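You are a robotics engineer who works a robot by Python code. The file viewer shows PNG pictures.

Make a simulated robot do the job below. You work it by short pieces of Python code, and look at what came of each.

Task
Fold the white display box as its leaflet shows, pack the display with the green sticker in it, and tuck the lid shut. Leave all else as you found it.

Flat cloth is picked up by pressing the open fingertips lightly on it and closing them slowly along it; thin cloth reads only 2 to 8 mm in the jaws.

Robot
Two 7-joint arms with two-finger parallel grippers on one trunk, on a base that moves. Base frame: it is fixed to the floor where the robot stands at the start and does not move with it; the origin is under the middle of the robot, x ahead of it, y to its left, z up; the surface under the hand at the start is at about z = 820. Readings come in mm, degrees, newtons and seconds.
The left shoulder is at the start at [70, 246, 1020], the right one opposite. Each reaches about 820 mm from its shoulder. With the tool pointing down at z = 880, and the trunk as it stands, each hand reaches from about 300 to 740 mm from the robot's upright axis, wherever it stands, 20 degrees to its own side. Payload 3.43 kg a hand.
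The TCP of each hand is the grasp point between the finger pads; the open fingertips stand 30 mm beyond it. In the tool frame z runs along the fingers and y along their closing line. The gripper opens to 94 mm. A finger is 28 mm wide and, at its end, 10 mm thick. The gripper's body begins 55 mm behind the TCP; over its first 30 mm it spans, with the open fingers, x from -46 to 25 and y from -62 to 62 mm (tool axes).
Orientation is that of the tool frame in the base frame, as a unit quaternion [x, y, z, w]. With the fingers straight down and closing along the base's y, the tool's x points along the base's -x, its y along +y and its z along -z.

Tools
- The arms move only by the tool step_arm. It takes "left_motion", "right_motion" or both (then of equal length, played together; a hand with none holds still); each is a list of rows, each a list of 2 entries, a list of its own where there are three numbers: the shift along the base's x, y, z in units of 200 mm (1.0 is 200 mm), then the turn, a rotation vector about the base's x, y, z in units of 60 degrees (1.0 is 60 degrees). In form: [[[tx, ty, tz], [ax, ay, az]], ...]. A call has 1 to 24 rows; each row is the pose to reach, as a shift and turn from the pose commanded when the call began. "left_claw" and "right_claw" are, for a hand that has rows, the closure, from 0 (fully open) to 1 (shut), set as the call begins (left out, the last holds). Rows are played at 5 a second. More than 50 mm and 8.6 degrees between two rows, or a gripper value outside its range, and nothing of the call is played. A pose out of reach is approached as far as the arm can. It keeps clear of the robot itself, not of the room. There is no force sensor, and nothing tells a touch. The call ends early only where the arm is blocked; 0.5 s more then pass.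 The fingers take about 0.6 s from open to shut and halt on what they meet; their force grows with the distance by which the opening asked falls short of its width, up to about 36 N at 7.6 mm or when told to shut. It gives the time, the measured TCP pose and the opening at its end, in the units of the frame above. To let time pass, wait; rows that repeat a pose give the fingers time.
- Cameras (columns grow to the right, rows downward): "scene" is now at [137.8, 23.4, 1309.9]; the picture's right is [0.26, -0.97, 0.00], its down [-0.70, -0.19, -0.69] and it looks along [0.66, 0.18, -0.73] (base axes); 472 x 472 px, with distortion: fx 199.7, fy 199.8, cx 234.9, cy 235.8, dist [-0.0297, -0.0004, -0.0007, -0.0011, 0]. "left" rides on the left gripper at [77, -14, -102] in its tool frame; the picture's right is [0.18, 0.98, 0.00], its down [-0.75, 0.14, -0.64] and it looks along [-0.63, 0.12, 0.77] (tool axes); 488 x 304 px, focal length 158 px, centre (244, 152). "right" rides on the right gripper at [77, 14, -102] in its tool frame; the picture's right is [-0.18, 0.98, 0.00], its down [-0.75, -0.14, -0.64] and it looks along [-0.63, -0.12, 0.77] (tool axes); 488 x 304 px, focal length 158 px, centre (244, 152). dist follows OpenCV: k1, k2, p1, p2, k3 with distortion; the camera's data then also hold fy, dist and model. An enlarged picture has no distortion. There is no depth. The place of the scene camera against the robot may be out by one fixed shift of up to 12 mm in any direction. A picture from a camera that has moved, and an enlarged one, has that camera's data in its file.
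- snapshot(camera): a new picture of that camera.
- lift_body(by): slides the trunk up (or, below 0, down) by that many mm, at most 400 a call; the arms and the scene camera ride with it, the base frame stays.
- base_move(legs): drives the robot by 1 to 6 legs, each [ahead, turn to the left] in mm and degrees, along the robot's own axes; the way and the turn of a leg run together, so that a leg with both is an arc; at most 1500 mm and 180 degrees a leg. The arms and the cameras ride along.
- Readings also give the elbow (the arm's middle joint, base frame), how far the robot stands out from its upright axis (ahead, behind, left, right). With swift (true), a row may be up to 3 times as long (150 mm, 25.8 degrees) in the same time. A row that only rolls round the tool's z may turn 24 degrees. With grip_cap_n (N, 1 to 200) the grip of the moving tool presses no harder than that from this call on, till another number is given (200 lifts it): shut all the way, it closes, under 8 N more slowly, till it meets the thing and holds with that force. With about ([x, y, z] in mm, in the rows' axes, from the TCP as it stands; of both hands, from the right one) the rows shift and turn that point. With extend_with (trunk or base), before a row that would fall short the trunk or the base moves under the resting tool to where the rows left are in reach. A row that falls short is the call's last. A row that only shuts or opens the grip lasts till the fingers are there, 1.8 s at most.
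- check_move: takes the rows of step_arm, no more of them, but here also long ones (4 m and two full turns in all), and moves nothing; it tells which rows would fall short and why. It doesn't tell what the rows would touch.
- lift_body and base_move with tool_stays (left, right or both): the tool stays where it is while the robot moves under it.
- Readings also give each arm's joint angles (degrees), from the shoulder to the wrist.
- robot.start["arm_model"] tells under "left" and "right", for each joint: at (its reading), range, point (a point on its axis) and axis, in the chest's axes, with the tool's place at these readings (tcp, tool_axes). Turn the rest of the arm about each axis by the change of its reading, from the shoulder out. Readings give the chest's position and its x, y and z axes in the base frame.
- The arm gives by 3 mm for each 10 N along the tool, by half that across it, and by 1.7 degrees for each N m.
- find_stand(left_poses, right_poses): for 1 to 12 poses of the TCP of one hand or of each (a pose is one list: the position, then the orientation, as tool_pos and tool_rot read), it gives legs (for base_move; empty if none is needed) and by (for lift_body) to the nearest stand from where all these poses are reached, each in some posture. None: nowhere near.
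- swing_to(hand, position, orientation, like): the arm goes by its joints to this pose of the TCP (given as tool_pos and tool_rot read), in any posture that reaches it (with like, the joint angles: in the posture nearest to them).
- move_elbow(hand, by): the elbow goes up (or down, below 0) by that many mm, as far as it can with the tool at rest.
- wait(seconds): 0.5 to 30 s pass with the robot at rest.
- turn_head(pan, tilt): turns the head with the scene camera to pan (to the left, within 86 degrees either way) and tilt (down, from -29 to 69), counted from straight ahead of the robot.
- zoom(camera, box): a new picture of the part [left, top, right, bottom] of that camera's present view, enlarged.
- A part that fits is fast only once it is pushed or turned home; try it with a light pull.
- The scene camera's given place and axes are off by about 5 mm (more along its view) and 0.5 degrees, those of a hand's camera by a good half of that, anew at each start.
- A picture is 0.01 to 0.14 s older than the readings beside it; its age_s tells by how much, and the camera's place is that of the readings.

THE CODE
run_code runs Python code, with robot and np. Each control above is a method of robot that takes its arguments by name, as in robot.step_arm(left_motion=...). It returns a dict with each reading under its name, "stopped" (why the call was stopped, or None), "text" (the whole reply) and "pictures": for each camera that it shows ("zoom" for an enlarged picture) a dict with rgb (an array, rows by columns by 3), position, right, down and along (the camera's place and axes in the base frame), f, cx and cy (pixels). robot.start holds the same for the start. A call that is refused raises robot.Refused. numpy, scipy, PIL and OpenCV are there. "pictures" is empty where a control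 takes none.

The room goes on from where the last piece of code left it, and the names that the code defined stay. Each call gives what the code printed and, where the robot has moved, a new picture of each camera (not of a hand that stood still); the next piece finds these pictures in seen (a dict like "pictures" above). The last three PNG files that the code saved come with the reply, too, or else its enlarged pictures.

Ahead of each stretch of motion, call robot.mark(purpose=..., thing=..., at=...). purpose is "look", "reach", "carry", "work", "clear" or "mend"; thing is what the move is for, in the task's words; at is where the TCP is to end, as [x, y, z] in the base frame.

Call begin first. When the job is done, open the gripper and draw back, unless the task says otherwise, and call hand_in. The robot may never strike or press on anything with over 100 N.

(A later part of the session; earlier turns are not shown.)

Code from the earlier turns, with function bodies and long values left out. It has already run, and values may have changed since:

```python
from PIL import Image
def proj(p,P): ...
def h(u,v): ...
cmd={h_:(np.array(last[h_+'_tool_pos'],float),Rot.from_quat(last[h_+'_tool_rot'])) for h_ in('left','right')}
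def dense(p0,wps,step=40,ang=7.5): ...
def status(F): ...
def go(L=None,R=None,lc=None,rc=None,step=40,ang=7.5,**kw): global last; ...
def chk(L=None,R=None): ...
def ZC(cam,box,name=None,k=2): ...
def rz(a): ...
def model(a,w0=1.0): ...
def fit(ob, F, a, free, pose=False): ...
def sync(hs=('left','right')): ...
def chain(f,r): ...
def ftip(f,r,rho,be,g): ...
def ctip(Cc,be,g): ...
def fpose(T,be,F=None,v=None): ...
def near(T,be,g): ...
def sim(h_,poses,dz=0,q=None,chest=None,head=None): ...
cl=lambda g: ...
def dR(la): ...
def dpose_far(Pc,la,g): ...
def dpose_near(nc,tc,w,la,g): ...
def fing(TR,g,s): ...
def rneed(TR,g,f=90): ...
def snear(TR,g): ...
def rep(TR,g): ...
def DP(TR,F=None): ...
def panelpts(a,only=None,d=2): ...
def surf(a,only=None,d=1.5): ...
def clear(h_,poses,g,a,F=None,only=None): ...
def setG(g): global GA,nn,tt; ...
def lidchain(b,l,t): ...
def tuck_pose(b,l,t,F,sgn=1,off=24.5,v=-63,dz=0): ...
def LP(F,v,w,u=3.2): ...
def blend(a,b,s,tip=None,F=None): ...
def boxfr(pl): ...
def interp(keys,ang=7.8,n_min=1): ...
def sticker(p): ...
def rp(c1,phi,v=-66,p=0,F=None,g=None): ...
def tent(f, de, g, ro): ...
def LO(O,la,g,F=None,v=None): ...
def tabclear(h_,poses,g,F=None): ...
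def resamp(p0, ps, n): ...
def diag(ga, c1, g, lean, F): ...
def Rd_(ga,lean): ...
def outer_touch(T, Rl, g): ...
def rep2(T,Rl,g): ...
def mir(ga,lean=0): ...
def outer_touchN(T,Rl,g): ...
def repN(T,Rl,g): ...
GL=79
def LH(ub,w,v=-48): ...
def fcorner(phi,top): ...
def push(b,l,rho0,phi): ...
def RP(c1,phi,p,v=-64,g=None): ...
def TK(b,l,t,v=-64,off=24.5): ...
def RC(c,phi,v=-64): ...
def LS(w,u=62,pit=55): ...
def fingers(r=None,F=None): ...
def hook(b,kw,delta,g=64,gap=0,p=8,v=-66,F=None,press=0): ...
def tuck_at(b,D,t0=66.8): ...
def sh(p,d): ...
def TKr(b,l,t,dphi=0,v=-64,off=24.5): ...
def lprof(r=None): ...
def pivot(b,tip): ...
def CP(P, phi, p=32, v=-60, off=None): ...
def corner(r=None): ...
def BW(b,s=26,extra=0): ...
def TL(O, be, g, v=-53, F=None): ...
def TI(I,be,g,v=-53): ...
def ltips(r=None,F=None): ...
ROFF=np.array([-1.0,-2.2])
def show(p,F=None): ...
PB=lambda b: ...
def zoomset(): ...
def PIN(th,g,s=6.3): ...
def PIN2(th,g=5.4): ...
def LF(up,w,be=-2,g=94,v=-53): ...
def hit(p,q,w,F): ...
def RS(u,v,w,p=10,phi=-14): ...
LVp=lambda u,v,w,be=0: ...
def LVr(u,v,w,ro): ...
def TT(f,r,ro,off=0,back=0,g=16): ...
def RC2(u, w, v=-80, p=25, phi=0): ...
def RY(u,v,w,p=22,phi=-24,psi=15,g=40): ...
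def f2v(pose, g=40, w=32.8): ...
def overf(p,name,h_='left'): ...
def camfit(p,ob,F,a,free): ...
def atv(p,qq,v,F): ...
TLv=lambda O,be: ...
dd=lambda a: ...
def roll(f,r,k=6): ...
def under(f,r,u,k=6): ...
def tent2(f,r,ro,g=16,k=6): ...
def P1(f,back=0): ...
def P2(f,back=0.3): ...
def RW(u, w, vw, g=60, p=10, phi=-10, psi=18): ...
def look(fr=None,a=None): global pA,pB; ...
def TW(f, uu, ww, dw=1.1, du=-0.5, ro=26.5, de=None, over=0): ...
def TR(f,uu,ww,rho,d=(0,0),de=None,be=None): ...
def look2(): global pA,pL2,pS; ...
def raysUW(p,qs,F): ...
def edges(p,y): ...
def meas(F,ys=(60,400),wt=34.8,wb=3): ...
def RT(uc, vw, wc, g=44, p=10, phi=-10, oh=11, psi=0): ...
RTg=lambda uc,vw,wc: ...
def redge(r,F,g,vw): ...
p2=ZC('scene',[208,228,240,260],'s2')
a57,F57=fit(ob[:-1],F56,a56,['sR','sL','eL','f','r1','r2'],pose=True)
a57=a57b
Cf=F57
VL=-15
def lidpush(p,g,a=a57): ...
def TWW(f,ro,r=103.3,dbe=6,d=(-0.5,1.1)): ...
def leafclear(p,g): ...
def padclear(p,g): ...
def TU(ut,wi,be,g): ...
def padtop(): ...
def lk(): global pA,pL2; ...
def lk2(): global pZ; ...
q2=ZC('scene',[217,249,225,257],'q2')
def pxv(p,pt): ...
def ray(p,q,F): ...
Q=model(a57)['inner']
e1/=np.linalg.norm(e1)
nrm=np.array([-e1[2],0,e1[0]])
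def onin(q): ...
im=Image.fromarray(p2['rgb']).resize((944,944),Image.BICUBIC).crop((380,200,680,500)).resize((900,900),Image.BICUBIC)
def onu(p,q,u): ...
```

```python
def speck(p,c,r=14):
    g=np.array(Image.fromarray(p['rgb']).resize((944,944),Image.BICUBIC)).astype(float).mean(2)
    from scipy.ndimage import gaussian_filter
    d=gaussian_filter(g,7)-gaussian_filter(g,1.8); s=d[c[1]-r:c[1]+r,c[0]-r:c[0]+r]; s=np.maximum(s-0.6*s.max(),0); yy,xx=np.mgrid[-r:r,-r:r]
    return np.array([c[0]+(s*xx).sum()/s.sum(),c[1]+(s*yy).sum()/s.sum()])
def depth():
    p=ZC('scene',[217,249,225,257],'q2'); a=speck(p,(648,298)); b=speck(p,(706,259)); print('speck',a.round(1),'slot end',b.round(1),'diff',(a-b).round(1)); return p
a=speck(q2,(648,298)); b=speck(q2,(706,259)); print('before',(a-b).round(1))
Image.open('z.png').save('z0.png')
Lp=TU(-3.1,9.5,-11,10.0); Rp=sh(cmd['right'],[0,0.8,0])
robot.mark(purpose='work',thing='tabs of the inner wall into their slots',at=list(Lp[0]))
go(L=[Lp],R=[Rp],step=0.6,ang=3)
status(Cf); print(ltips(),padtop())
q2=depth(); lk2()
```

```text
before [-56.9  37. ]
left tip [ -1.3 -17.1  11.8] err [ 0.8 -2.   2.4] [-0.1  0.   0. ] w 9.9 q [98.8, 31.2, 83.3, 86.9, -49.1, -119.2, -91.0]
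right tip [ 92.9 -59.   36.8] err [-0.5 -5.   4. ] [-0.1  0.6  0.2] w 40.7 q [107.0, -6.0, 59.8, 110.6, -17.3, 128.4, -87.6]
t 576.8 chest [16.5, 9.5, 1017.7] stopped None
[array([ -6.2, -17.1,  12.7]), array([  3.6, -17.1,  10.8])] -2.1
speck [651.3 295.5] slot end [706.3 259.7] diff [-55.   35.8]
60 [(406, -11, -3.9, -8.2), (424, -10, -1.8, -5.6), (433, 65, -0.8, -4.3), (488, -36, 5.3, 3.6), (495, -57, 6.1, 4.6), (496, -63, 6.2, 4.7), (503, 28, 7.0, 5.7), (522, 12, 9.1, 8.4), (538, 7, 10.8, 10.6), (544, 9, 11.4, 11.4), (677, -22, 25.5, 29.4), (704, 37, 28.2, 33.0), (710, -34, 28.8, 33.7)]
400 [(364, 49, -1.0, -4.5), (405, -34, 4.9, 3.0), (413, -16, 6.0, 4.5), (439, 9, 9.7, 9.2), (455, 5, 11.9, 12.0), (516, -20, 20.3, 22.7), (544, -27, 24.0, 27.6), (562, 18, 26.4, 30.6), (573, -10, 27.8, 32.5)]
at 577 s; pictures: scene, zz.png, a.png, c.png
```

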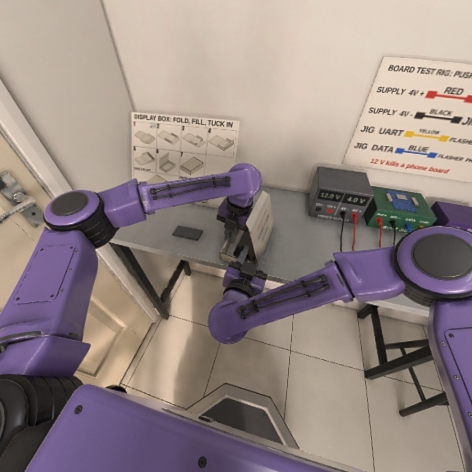

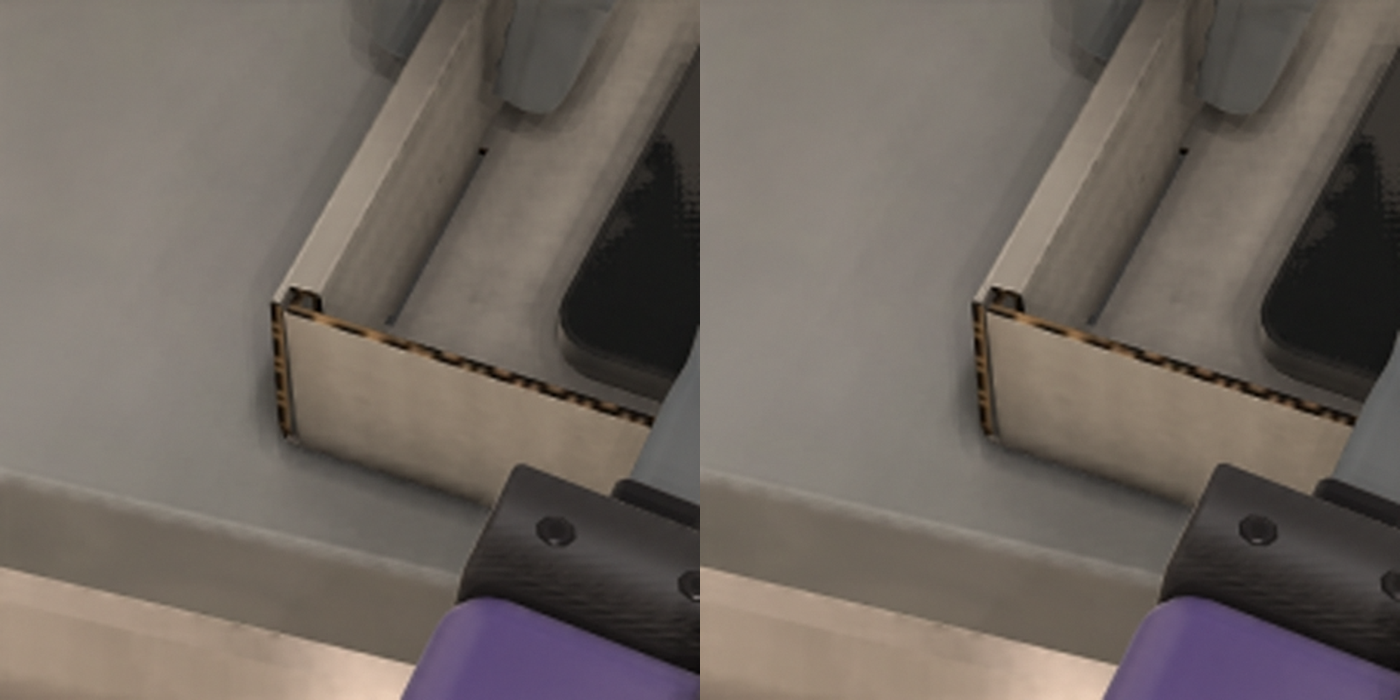

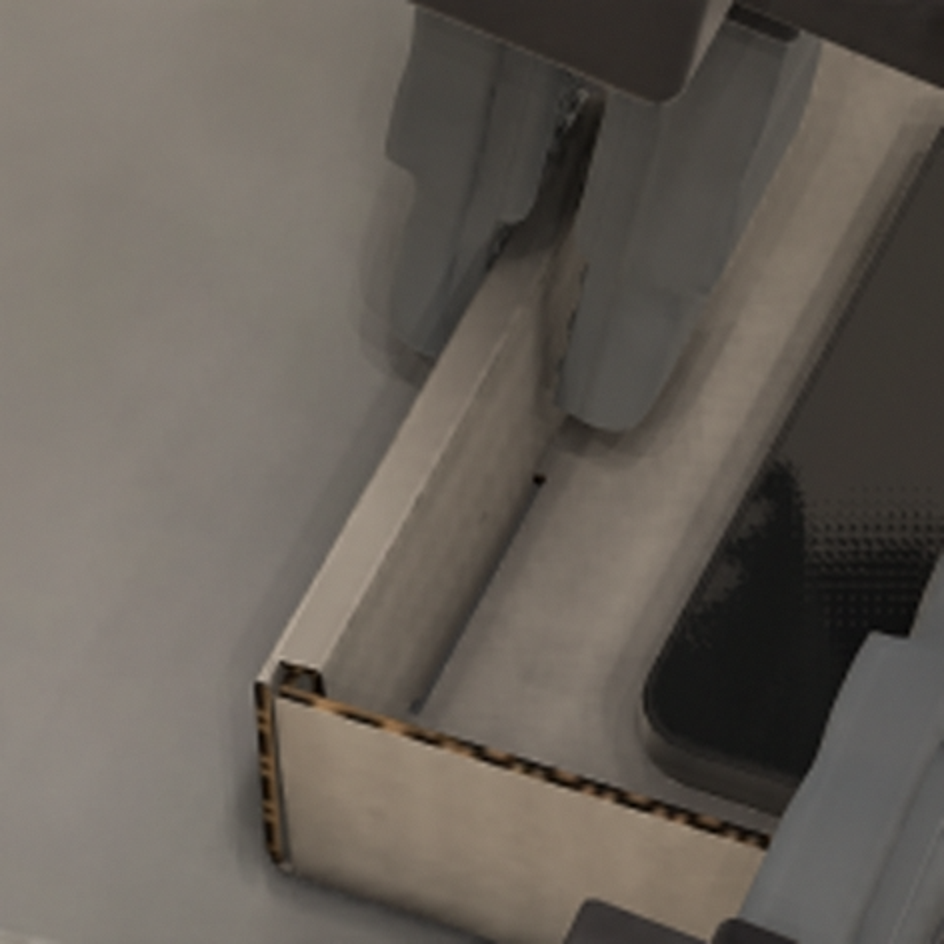

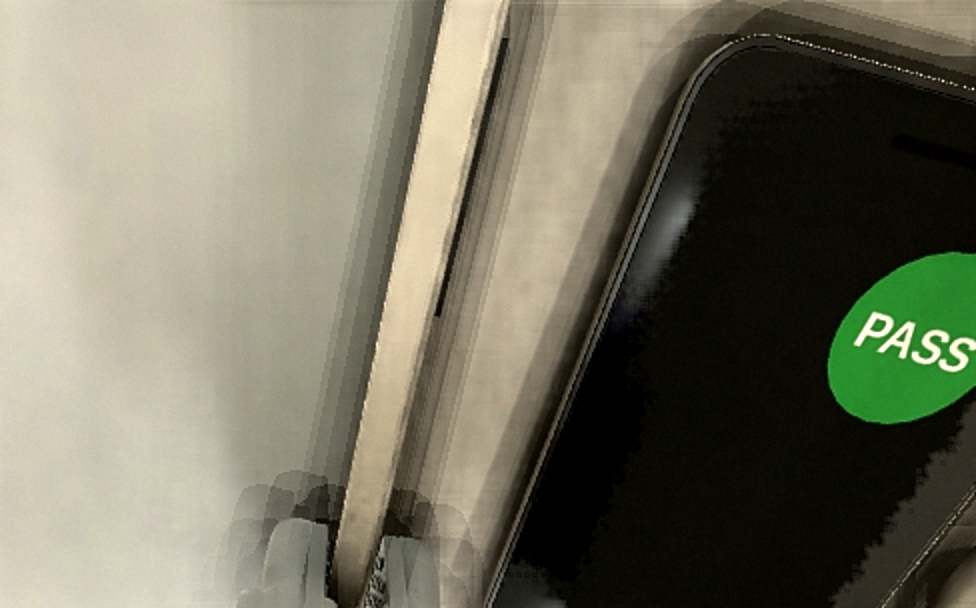

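```python
Image.open('z.png').save('z0.png')
Lp=sh(cmd['left'],[1.0,0,0])
robot.mark(purpose='work',thing='tabs of the inner wall in their slots',at=list(Lp[0]))
go(L=[Lp],lc=cl(13.3),step=0.6,ang=3)
status(Cf); print(ltips(),padtop())
q2=depth(); lk2()
```

```text
left tip [ -1.3 -16.8   8.2] err [-0.1 -1.7 -1.2] [-0.1  0.   0. ] w 13.7 q [98.5, 31.3, 83.3, 87.1, -49.6, -118.9, -91.1]
right tip [ 94.  -58.7  37. ] err [ 0.7 -4.6  4.2] [-0.1  0.6  0.2] w 40.7 q [107.0, -5.9, 59.8, 110.7, -17.4, 128.2, -87.5]
t 577.4 chest [17.0, 9.8, 1017.6] stopped None
[array([ -8. , -16.8,   9.5]), array([  5.5, -16.8,   6.8])] -3.3
speck [652.9 295.7] slot end [711.1 256.9] diff [-58.2  38.7]
60 [(394, -12, -3.9, -8.6), (421, 60, -0.9, -4.8), (475, -28, 4.9, 2.8), (499, -35, 7.5, 6.1), (527, 17, 10.4, 9.9), (679, -19, 26.0, 30.0), (705, 32, 28.5, 33.3), (711, -23, 29.1, 34.1)]
400 [(347, -7, -2.2, -6.4), (356, 52, -0.9, -4.7), (408, -16, 6.3, 4.6), (417, -36, 7.5, 6.2), (444, 25, 11.2, 10.9), (519, -16, 21.1, 23.8), (548, -28, 24.9, 28.6), (570, -11, 27.7, 32.2), (577, -13, 28.6, 33.4)]
at 577 s; pictures: scene, left, zz.png, a.png, c.png
```

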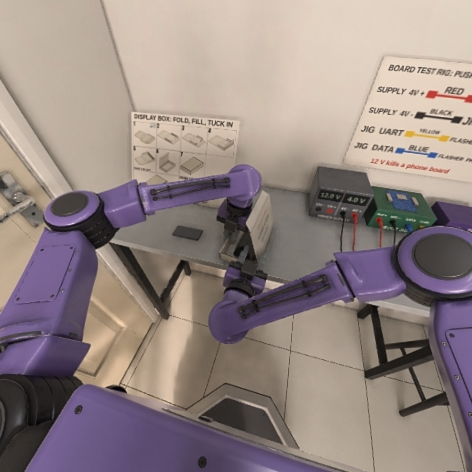

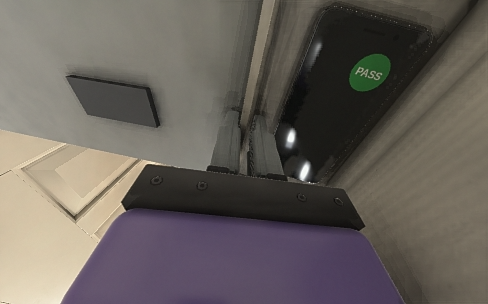

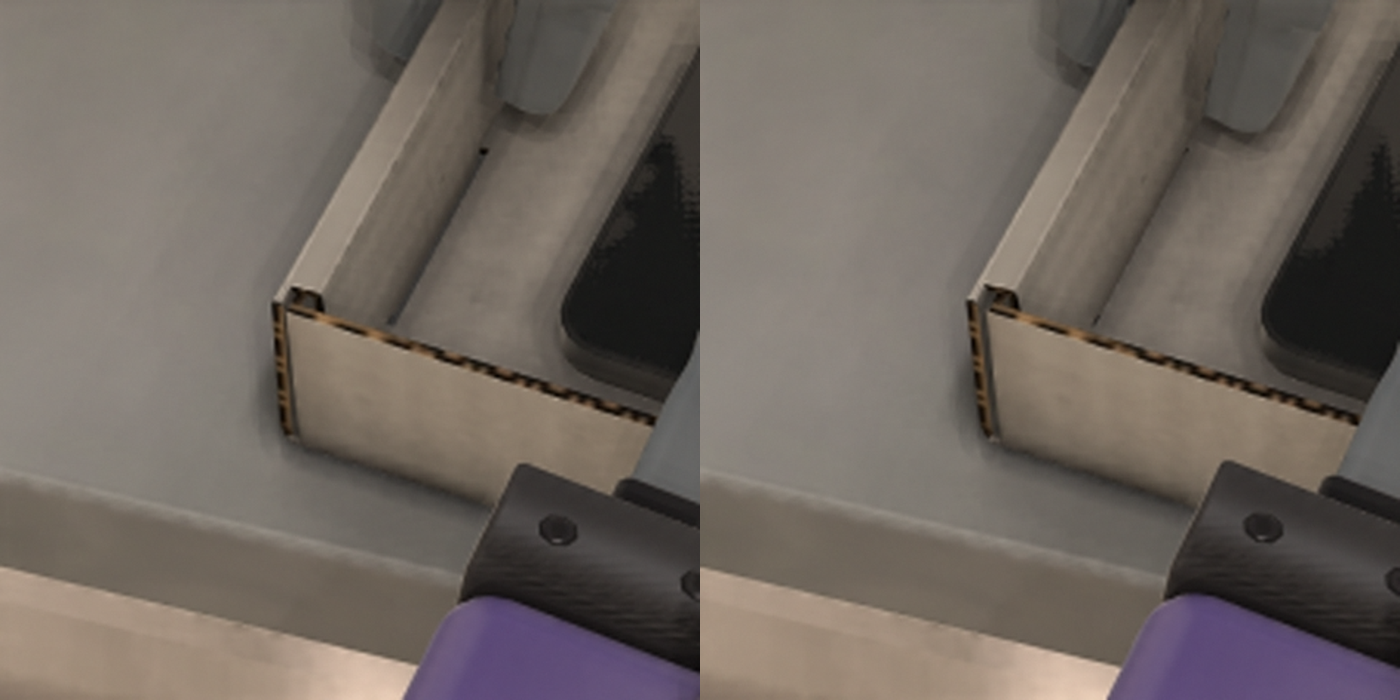

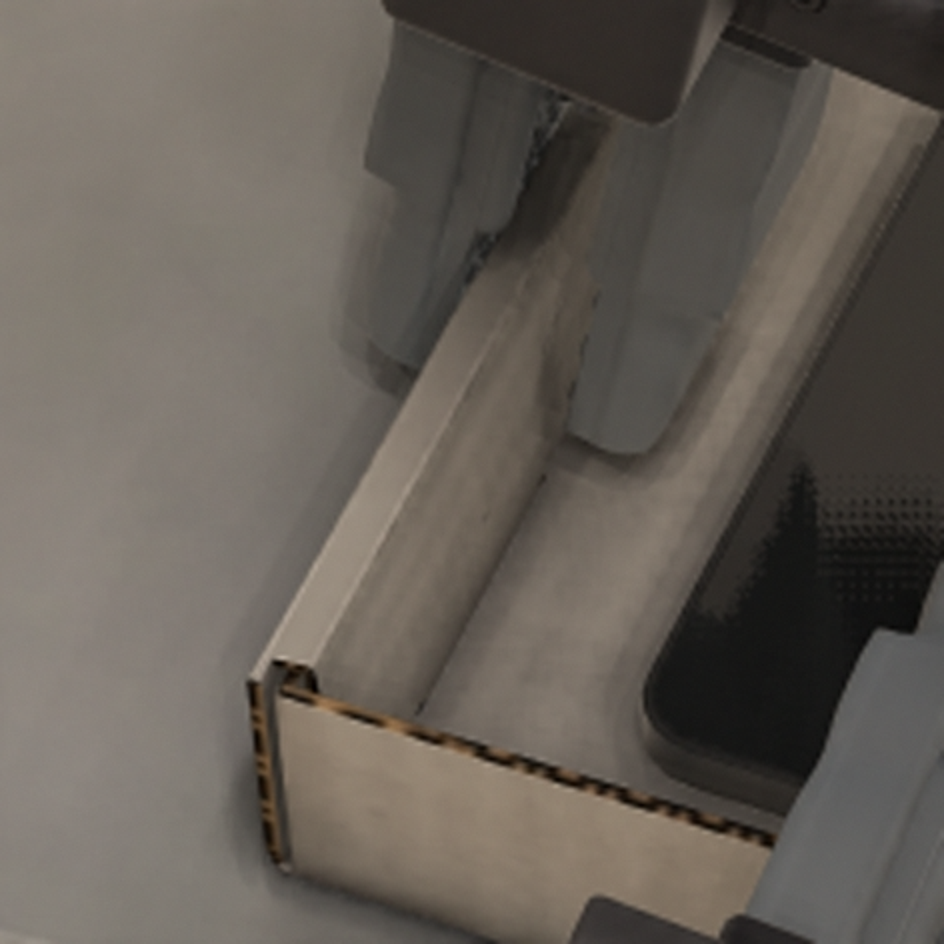

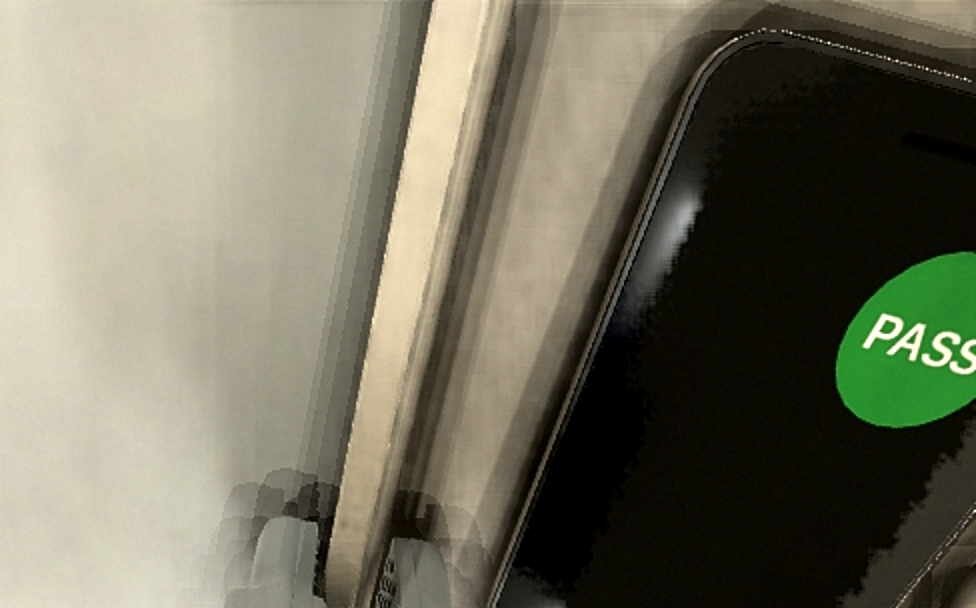

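```python
Image.open('z.png').save('z0.png')
Lp=sh(cmd['left'],[0.3,0,0])
robot.mark(purpose='clear',thing='front roll of the display box',at=list(Lp[0]))
go(L=[Lp],lc=cl(17.5),step=0.6,ang=3)
status(Cf); print(ltips(),padtop())
q2=depth(); lk2()
```

```text
left tip [ -0.6 -16.8   9.8] err [ 0.2 -1.7  0.4] [-0.1  0.   0. ] w 17.9 q [98.5, 31.1, 83.2, 86.9, -49.5, -118.9, -91.1]
right tip [ 94.  -58.4  36.9] err [ 0.6 -4.4  4.1] [-0.1  0.6  0. ] w 40.7 q [107.0, -5.9, 59.7, 110.6, -17.4, 128.2, -87.5]
t 577.9 chest [17.0, 9.8, 1017.7] stopped None
[array([ -9.4, -16.8,  11.5]), array([  8.1, -16.8,   8. ])] -5.1
speck [652.4 295. ] slot end [707.6 259.5] diff [-55.3  35.5]
60 [(385, -12, -5.8, -10.9), (413, 62, -2.8, -6.9), (466, -24, 3.0, 0.6), (493, -26, 5.9, 4.3), (506, 12, 7.3, 6.1), (521, 17, 8.9, 8.2), (706, -29, 27.7, 32.5)]
400 [(351, 53, -2.5, -6.6), (394, -14, 3.5, 1.2), (413, -31, 6.1, 4.6), (439, 19, 9.7, 9.2), (513, -18, 19.5, 21.9), (542, -24, 23.3, 26.7), (564, -16, 26.1, 30.4), (571, -17, 27.0, 31.5)]
at 578 s; pictures: scene, left, zz.png, a.png, c.png
```

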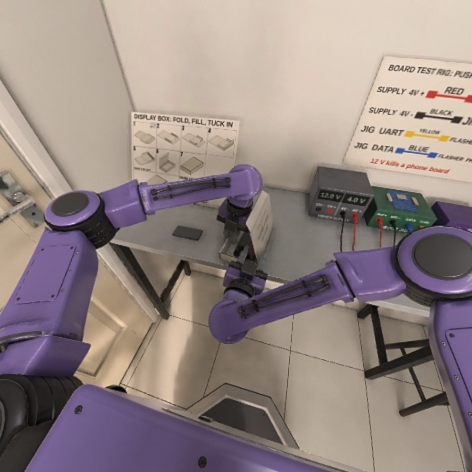

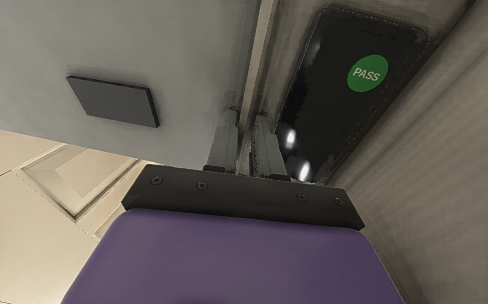

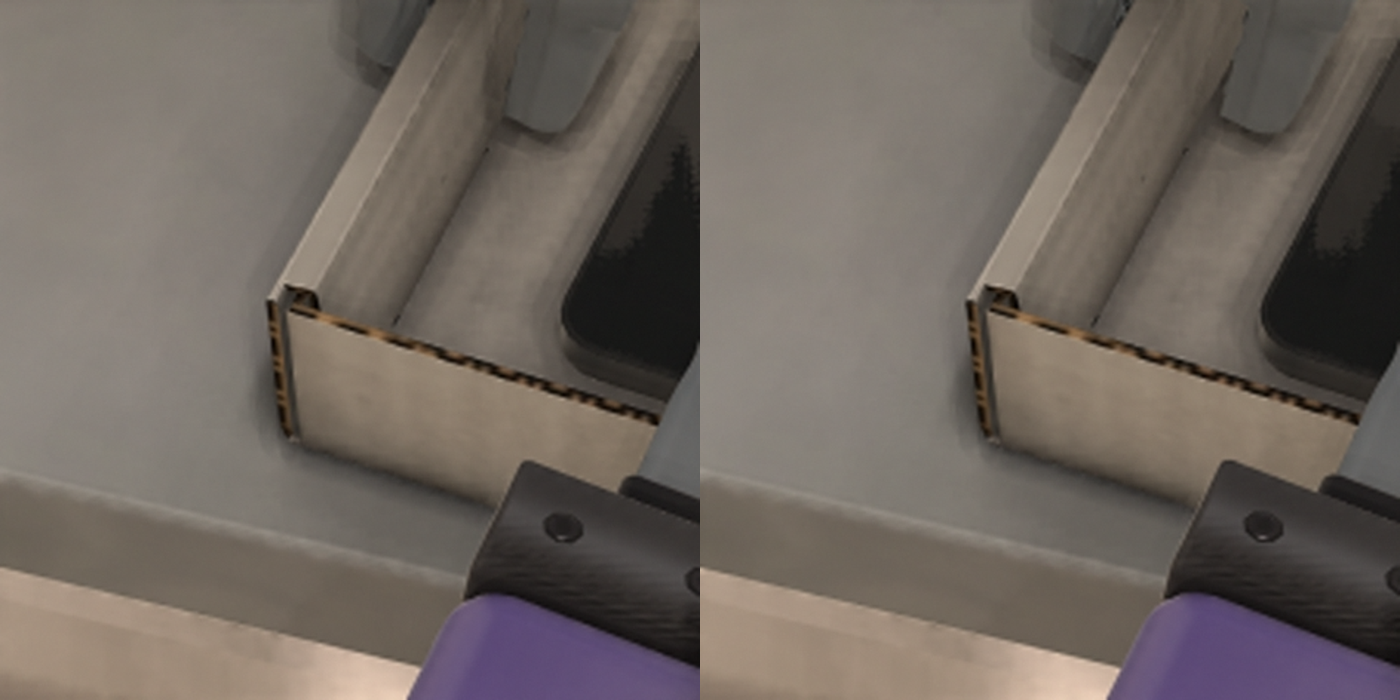

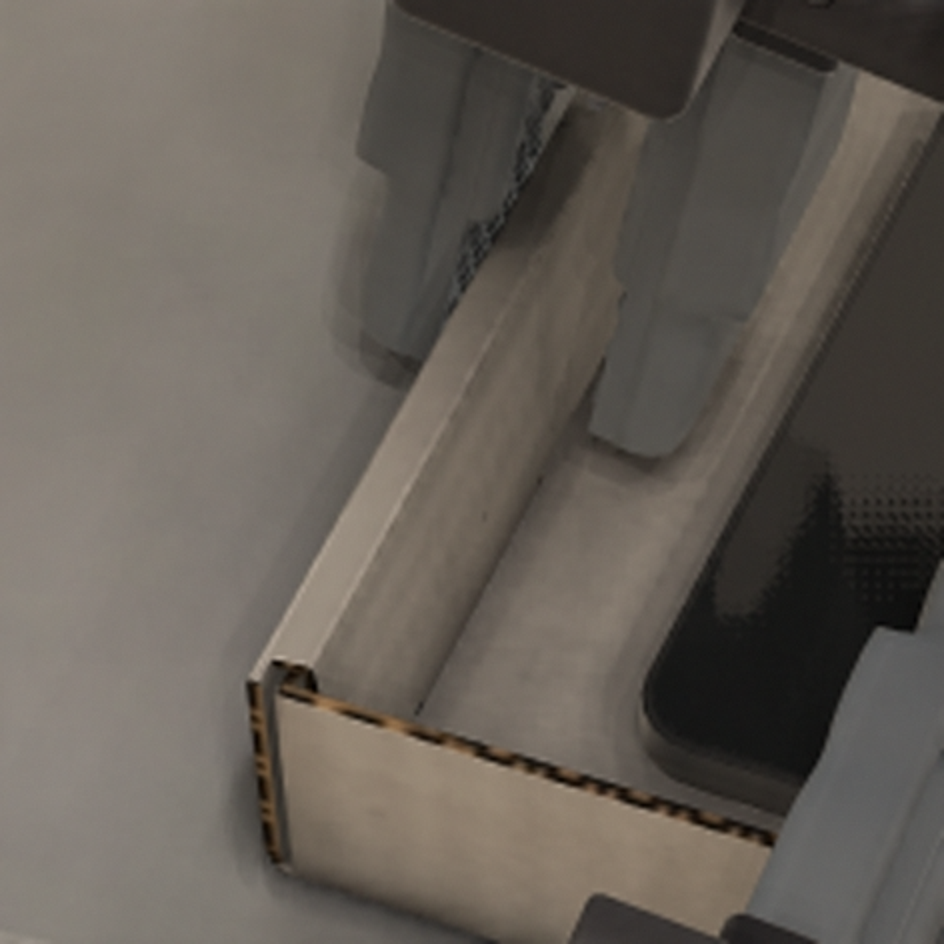

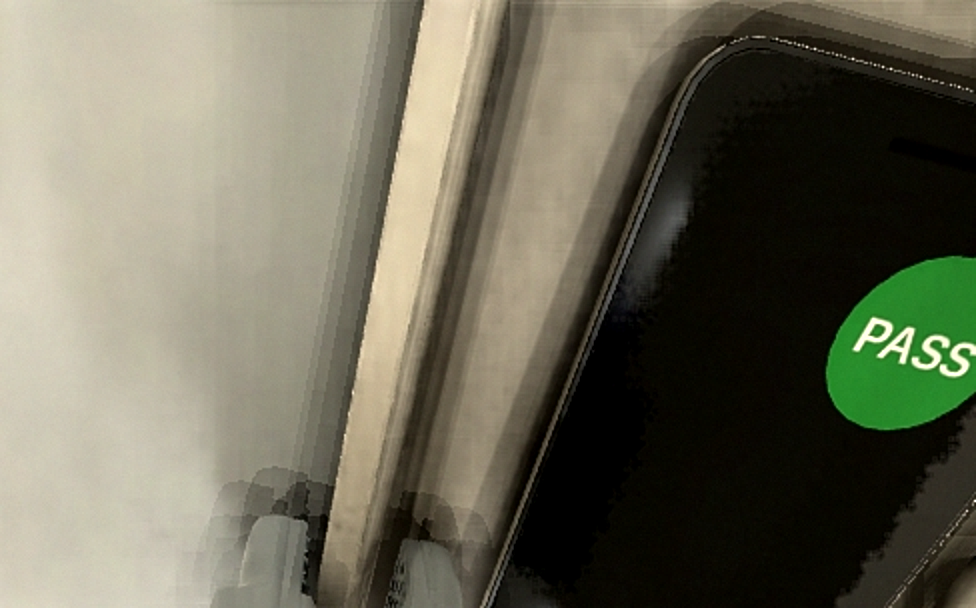

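```python
g=17.5
c0=cmd['left']
W1=sh(c0,[0.5,0,12]); W2=TI([9.0,39.5],-8,g,VL); W3=TI([-1.5,38.5],-11,g,VL)
print([lidpush(p_,g) for p_ in (c0,W1,W2,W3)], clear('left',dense(c0,[W1,W2,W3],4,3),g,{**a57,'f':88.5,'r1':90,'r2':86},Cf))
robot.mark(purpose='reach',thing='ridge of the front roll',at=list(W3[0]))
go(L=[W1,W2,W3],step=8,ang=4)
status(Cf); print(ltips())
Image.open('z.png').save('z0.png'); q2=depth(); lk2()
```

```text
[7.0, 7.0, 7.0, 7.0] [2.0, 2.0, 3.0, 2.0, 4.0, 5.0, 4.0, 3.0, 4.0, 5.0, 4.0, 3.0]
left tip [ -9.7 -15.6  37.9] err [ 0.  -0.7 -1.2] [ 0.2  0.1 -0.1] w 17.9 q [101.3, 32.1, 84.0, 86.7, -45.6, -122.5, -90.5]
right tip [ 93.2 -57.6  37.2] err [-0.1 -3.6  4.4] [-0.1  0.7  0.2] w 40.2 q [106.9, -5.9, 59.7, 110.6, -17.5, 128.2, -87.5]
t 579.9 chest [17.7, 9.1, 1017.3] stopped None
[array([-18.5, -15.6,  39.6]), array([ -1. , -15.6,  36.1])]
speck [652.1 297.5] slot end [707.  260.2] diff [-54.9  37.3]
60 [(500, 64, -4.1, -5.6), (545, -23, 1.9, 1.8), (553, -35, 3.0, 3.1), (567, 10, 4.8, 5.4), (579, 17, 6.4, 7.3)]
400 [(419, 42, -3.9, -5.4), (453, -13, 1.9, 1.8), (460, -10, 3.1, 3.3), (474, 10, 5.5, 6.3), (486, 13, 7.6, 8.8), (566, -23, 20.8, 25.0), (575, -20, 22.3, 26.8), (594, -27, 25.3, 30.6)]
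at 580 s; pictures: scene, left, zz.png, a.png, c.png
```

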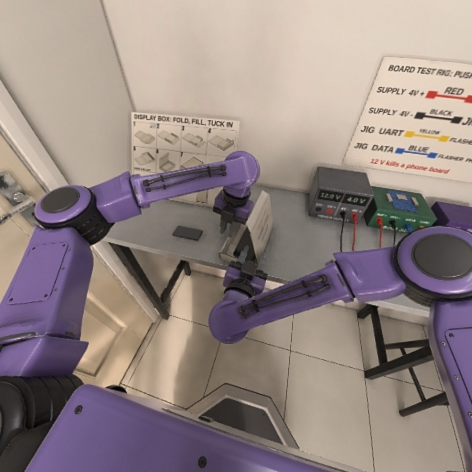

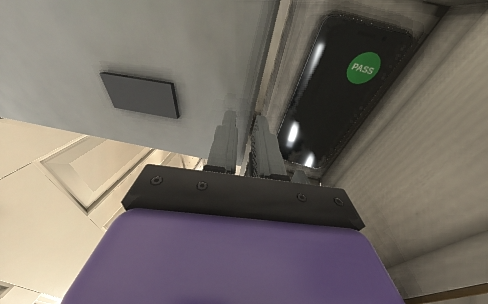

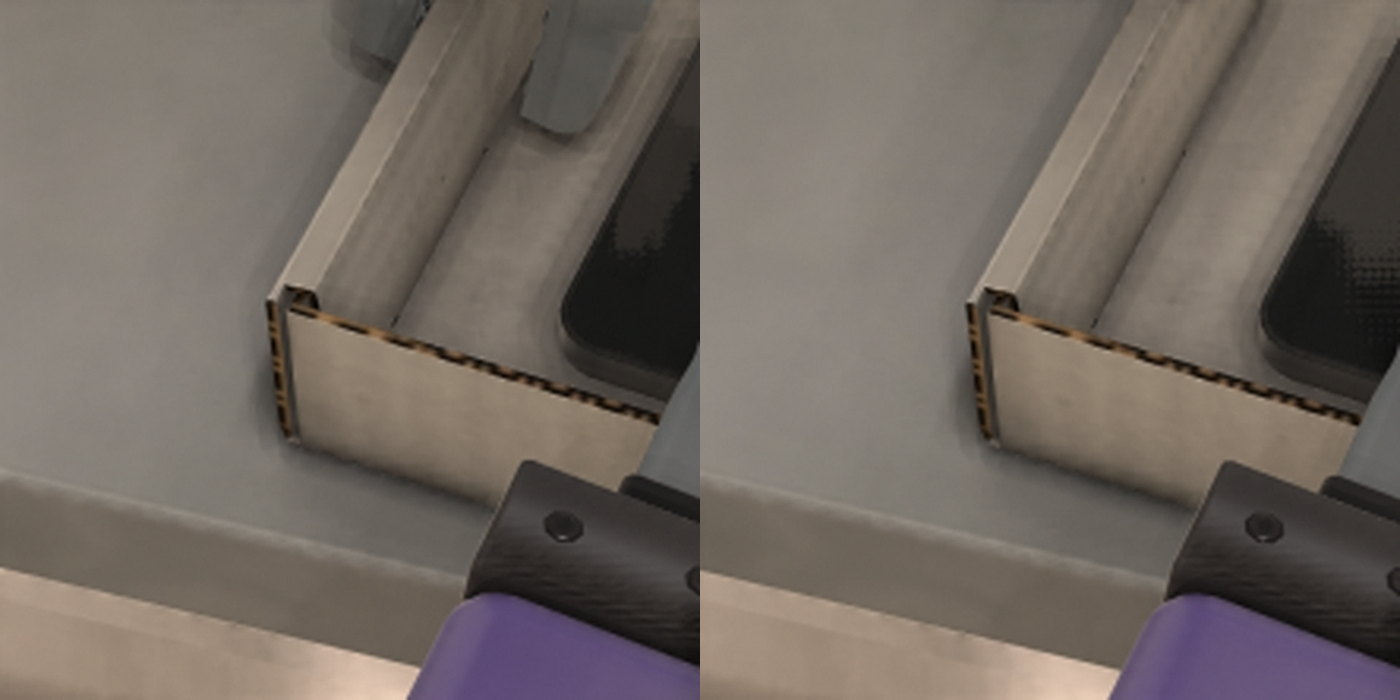

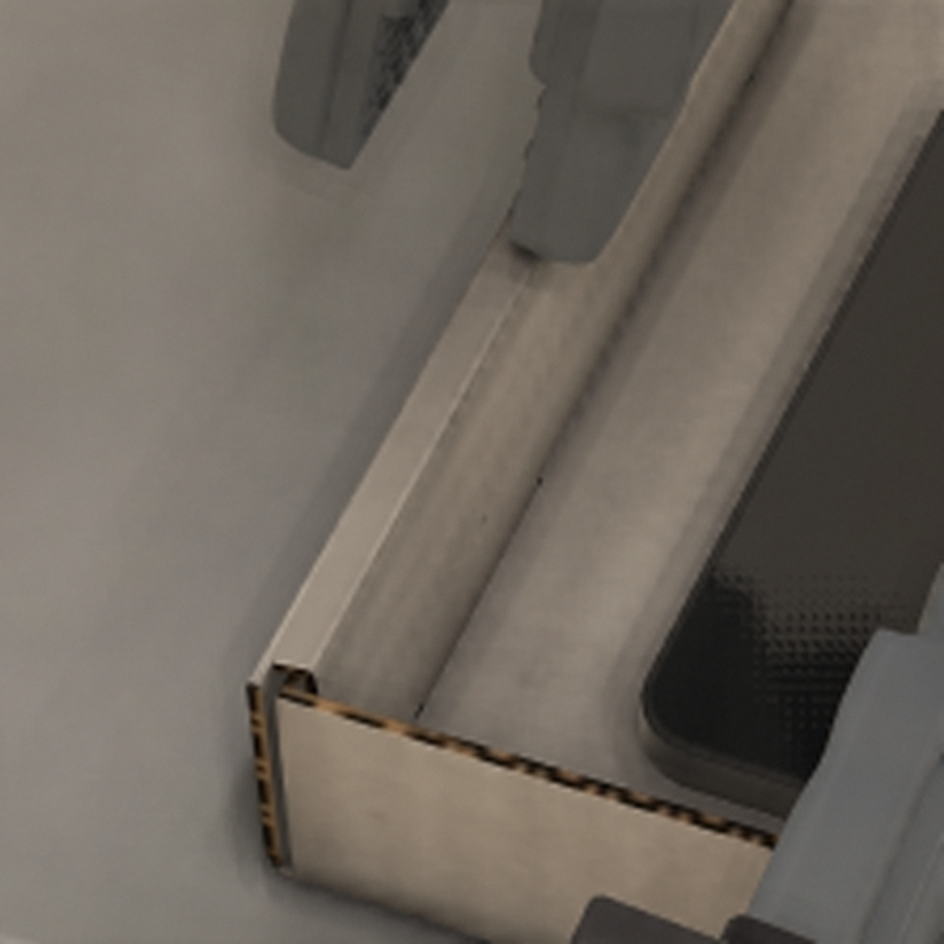

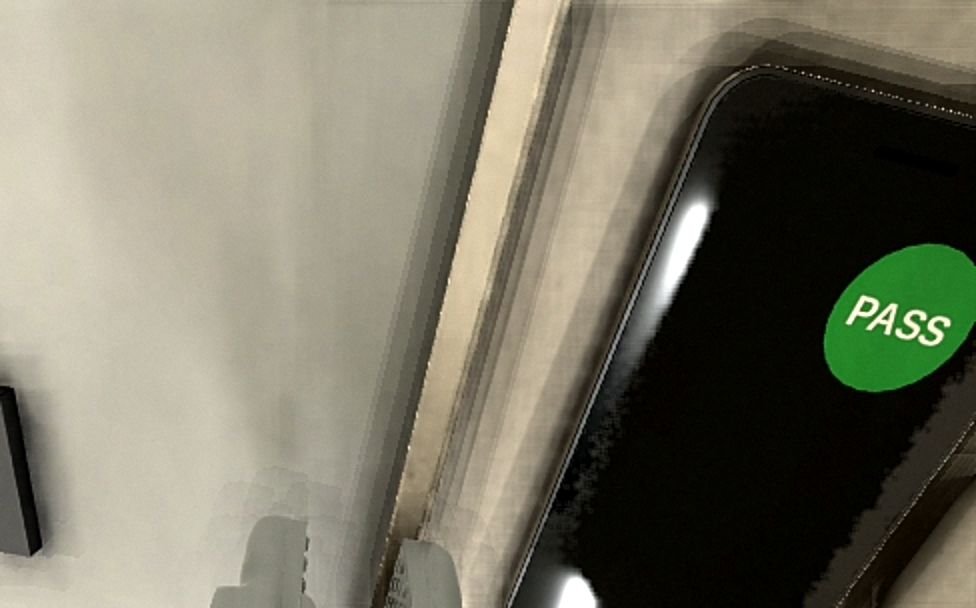

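```python
Wp=TI([-2.2,31.0],-11,17.5,VL)
robot.mark(purpose='work',thing='ridge of the front roll',at=list(Wp[0]))
go(L=[Wp],step=2.5,ang=4)
status(Cf); print(ltips())
Image.open('z.png').save('z0.png'); q2=depth(); lk2()
```

```text
left tip [ -8.7 -17.7  35.3] err [ 1.7 -2.8  3.7] [ 0.1  0.  -0.1] w 17.6 q [101.0, 32.1, 83.8, 86.7, -46.1, -122.0, -90.8]
right tip [ 93.3 -57.5  37.3] err [-0.1 -3.5  4.5] [0.1 0.6 0.2] w 40.6 q [106.8, -5.9, 59.6, 110.4, -17.5, 128.1, -87.4]
t 581.0 chest [16.5, 10.2, 1017.3] stopped None
[array([-17.4, -17.7,  36.9]), array([ -0.1, -17.7,  33.6])]
speck [652.3 301.7] slot end [707.  260.9] diff [-54.7  40.8]
60 [(499, 61, -3.3, -4.8), (544, -24, 2.6, 2.5), (552, -31, 3.6, 3.8), (567, 10, 5.6, 6.2), (579, 15, 7.1, 8.1)]
400 [(418, 41, -3.1, -4.5), (453, -12, 2.8, 2.8), (459, -5, 3.8, 4.0), (474, 10, 6.3, 7.1), (486, 14, 8.3, 9.6), (567, -21, 21.3, 25.7), (577, -19, 22.9, 27.6), (596, -19, 25.9, 31.3)]
at 581 s; pictures: scene, left, zz.png, a.png, c.png
```

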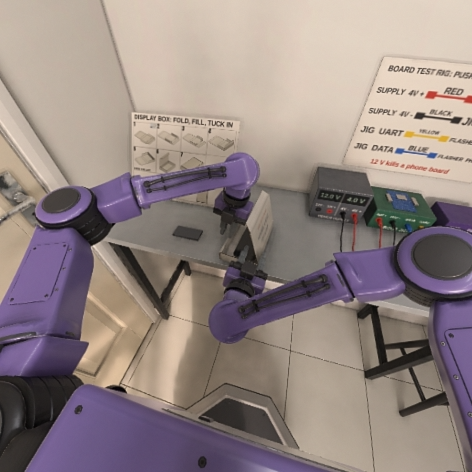

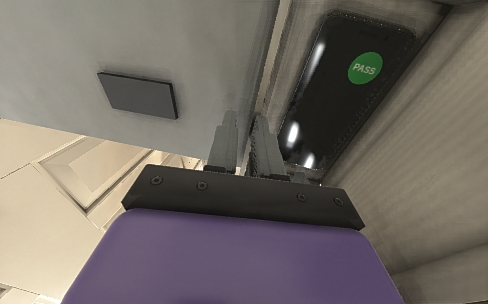

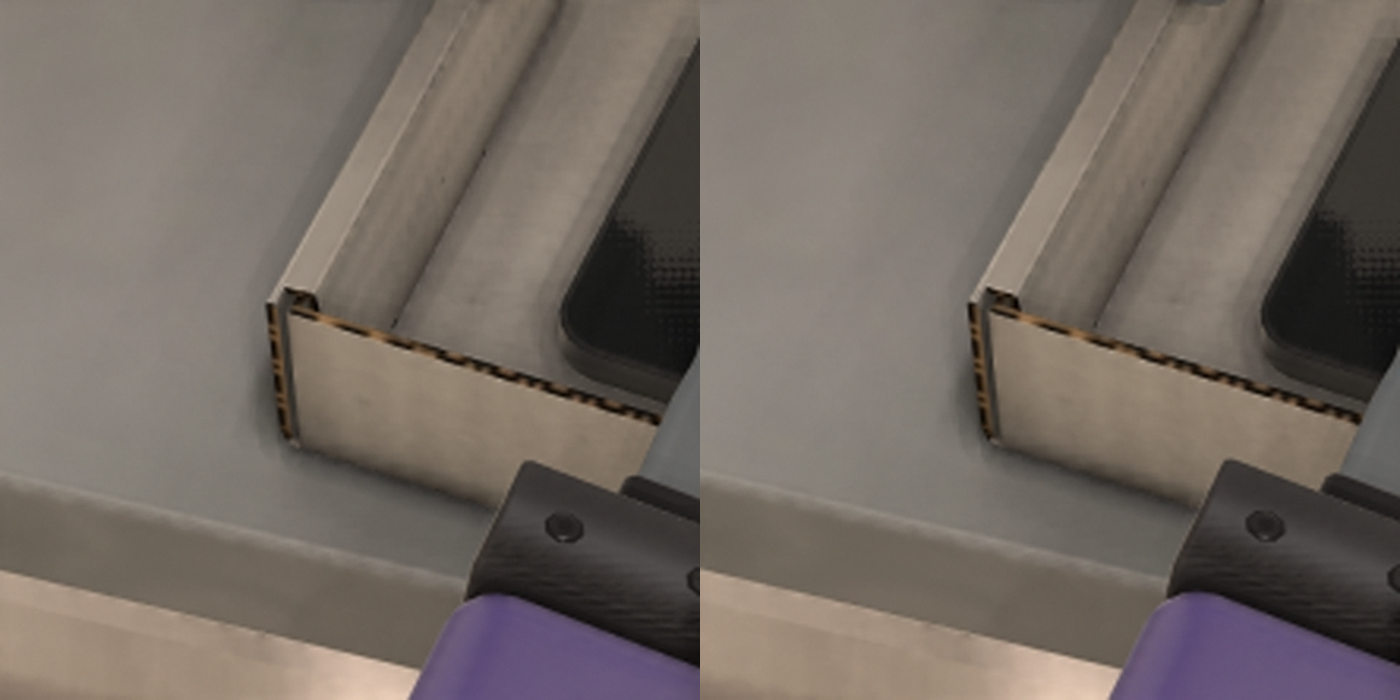

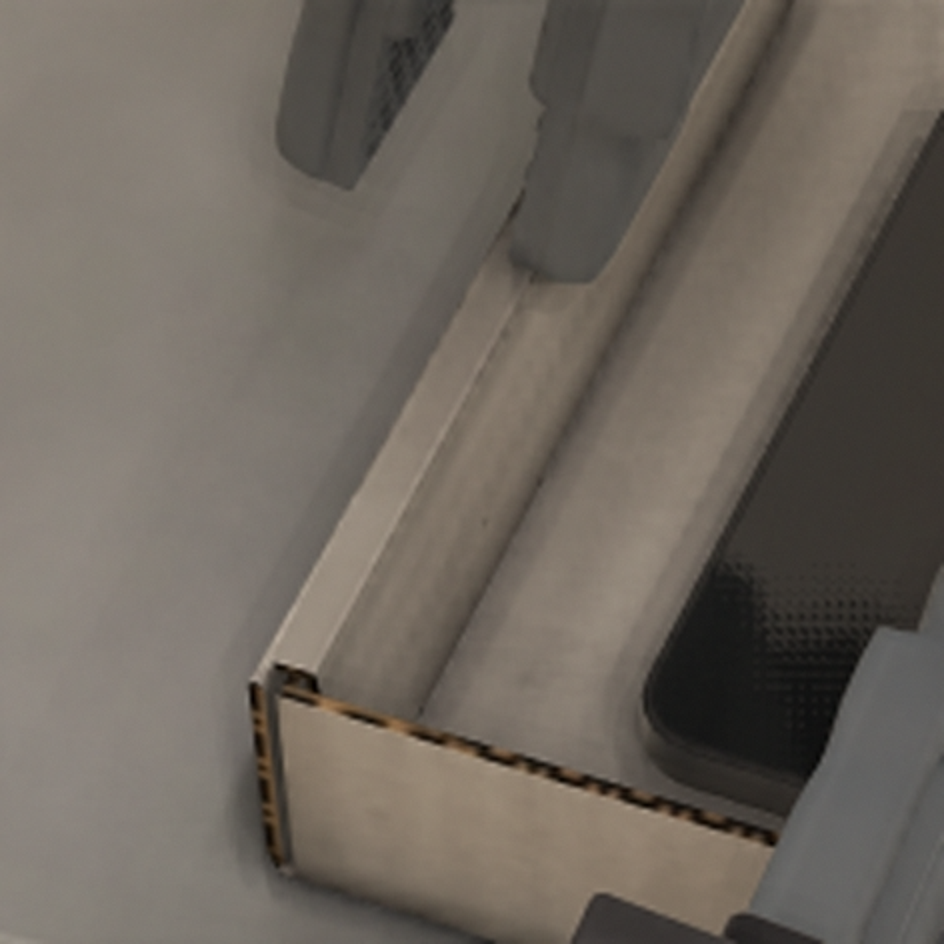

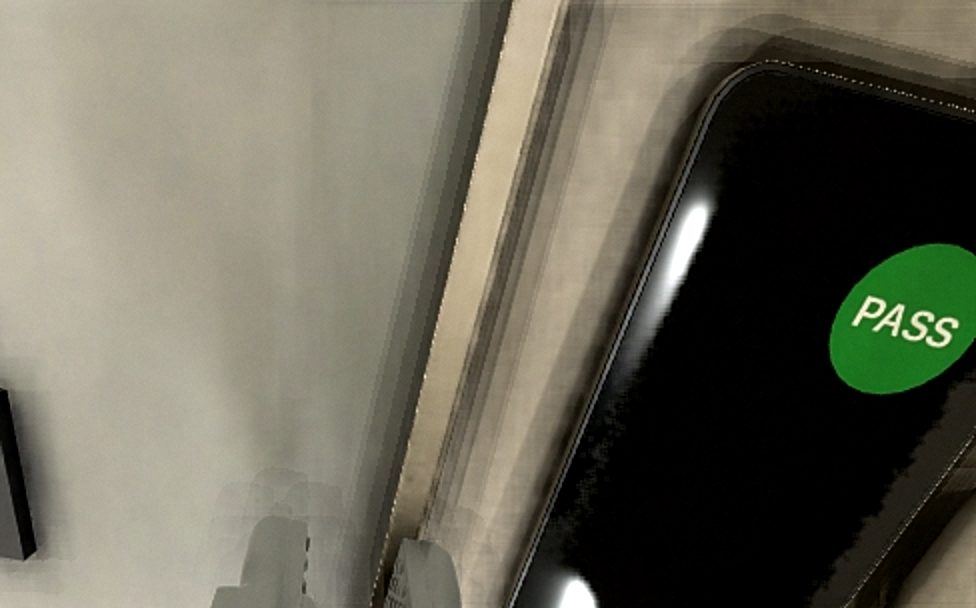

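```python
Rm=Cf.R.T@cmd['right'][1].as_matrix(); print(Rm.round(2), Cf.l(cmd['right'][0]+30*cmd['right'][1].as_matrix()[:,2]).round(1), ROFF, GL)
pT=ZC('scene',[205,180,335,310],'s1')
```

```text
[[-0.13 -0.99 -0.05]
 [-0.18 -0.03  0.98]
 [-0.98  0.14 -0.17]] [ 93.5 -54.   32.8] [-1.  -2.2] 79
at 581 s; pictures: s1.png
```

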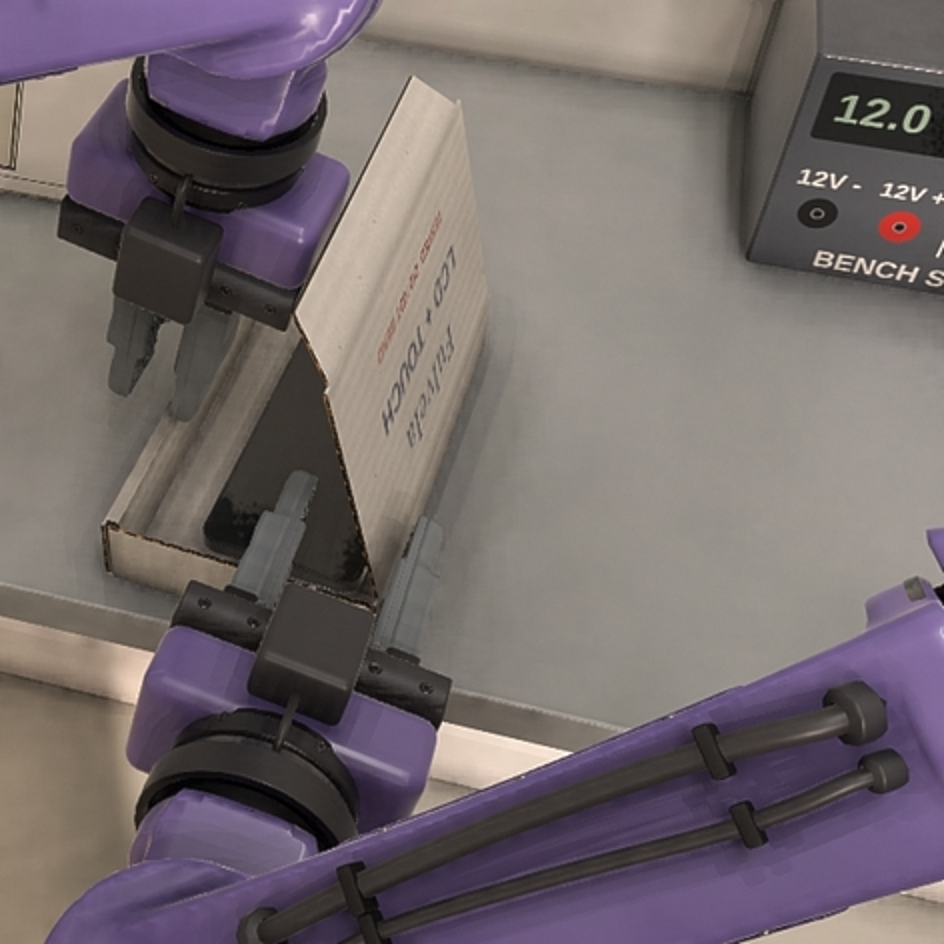

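```python
a61={**a57,'f':88.5,'r1':95,'r2':82,'sR':87.8,'sL':90}
a61,_=fit([(pT,'tuck',1,(297,314)),(pT,'tuck',2,(414,76)),(pT,'lid',1,(326,396)),(pT,'lid',2,(460,100))],F57,a61,['l','t'])
for b in (92,88,85):
    for kw in (73,58,45,33):
        p_,D=hook(b,kw,9,g=59,v=-63); print(b,kw,round(D,1),Cf.l(p_[0]+30*p_[1].as_matrix()[:,2]).round(1))
```

```text
{'l': 11.2, 't': 33.0} res mm [-1.8, -1.3, -0.0, -1.6, 0.2, -0.8, 1.7, -1.2]
92 73 158.2 [ 92.2 -63.   48.6]
92 58 166.7 [ 88.4 -63.   46.2]
92 45 173.8 [ 85.5 -63.   43.6]
92 33 180.3 [ 83.3 -63.   40.8]
88 73 158.2 [ 93.8 -63.   48.9]
88 58 166.7 [ 90.  -63.   46.4]
88 45 173.8 [ 87.2 -63.   43.6]
88 33 180.3 [ 85.  -63.   40.8]
85 73 158.1 [ 95.1 -63.   49. ]
85 58 166.6 [ 91.3 -63.   46.4]
85 45 173.8 [ 88.5 -63.   43.6]
85 33 180.3 [ 86.3 -63.   40.7]
at 581 s; pictures: none, as the robot has not moved
```

```python
ROFF=np.array([-0.5,-1.6])
c0=cmd['right']
W1=sh(c0,[2.5,0,9]); W2=sh(c0,[7,-30,12]); W3=sh(c0,[12,-52,18])
Pb=RP(push(80,5,90.4,-22),-22,8,v=-66,g=59)
Pb=sh(Pb,[6,0,0]); W4=sh(Pb,[0,-42,0])
print(Cf.l(Pb[0]+30*Pb[1].as_matrix()[:,2]).round(1))
ar={**a61,'b':80,'l':12}
print(clear('right',dense(W3,[W4,Pb],12,5),59,ar,Cf), tabclear('right',[W1,W2,W3,W4,Pb],59))
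chk(R=[W1,W2,W3,W4,Pb])
robot.mark(purpose='clear',thing='near side wall and back wall',at=list(W3[0]))
go(R=[(*W1,5),W2,W3],step=18,grip_cap_n=200)
robot.mark(purpose='reach',thing='lid of the display box',at=list(Pb[0]))
go(R=[W4],rc=cl(59),step=35)
status(Cf)
pT=ZC('scene',[205,180,335,310],'s1'); q2=depth()
```

```text
[170.  -66.   92.9]
[21.0, 22.0, 16.0, 14.0, 14.0, 18.0, 22.0, 15.0, 13.0, 13.0, 9.0] [23.0, 26.0, 32.0, 66.0, 65.0]
every row is in reach
left tip [ -9.2 -17.7  35.3] err [ 1.3 -2.7  3.7] [-0.1  0.   0. ] w 17.7 q [100.9, 32.2, 83.8, 86.7, -46.3, -121.8, -90.9]
right tip [ 169.  -111.2   94.4] err [-0.7 -3.2  1.5] [-0.1  0.5  0.5] w 59.0 q [119.8, 0.8, 62.6, 131.5, -19.3, 145.6, -78.5]
t 584.7 chest [17.0, 10.6, 1019.5] stopped None
speck [648.1 309.4] slot end [704.7 267.4] diff [-56.5  42. ]
at 585 s; pictures: scene, right, s1.png, q2.png
```

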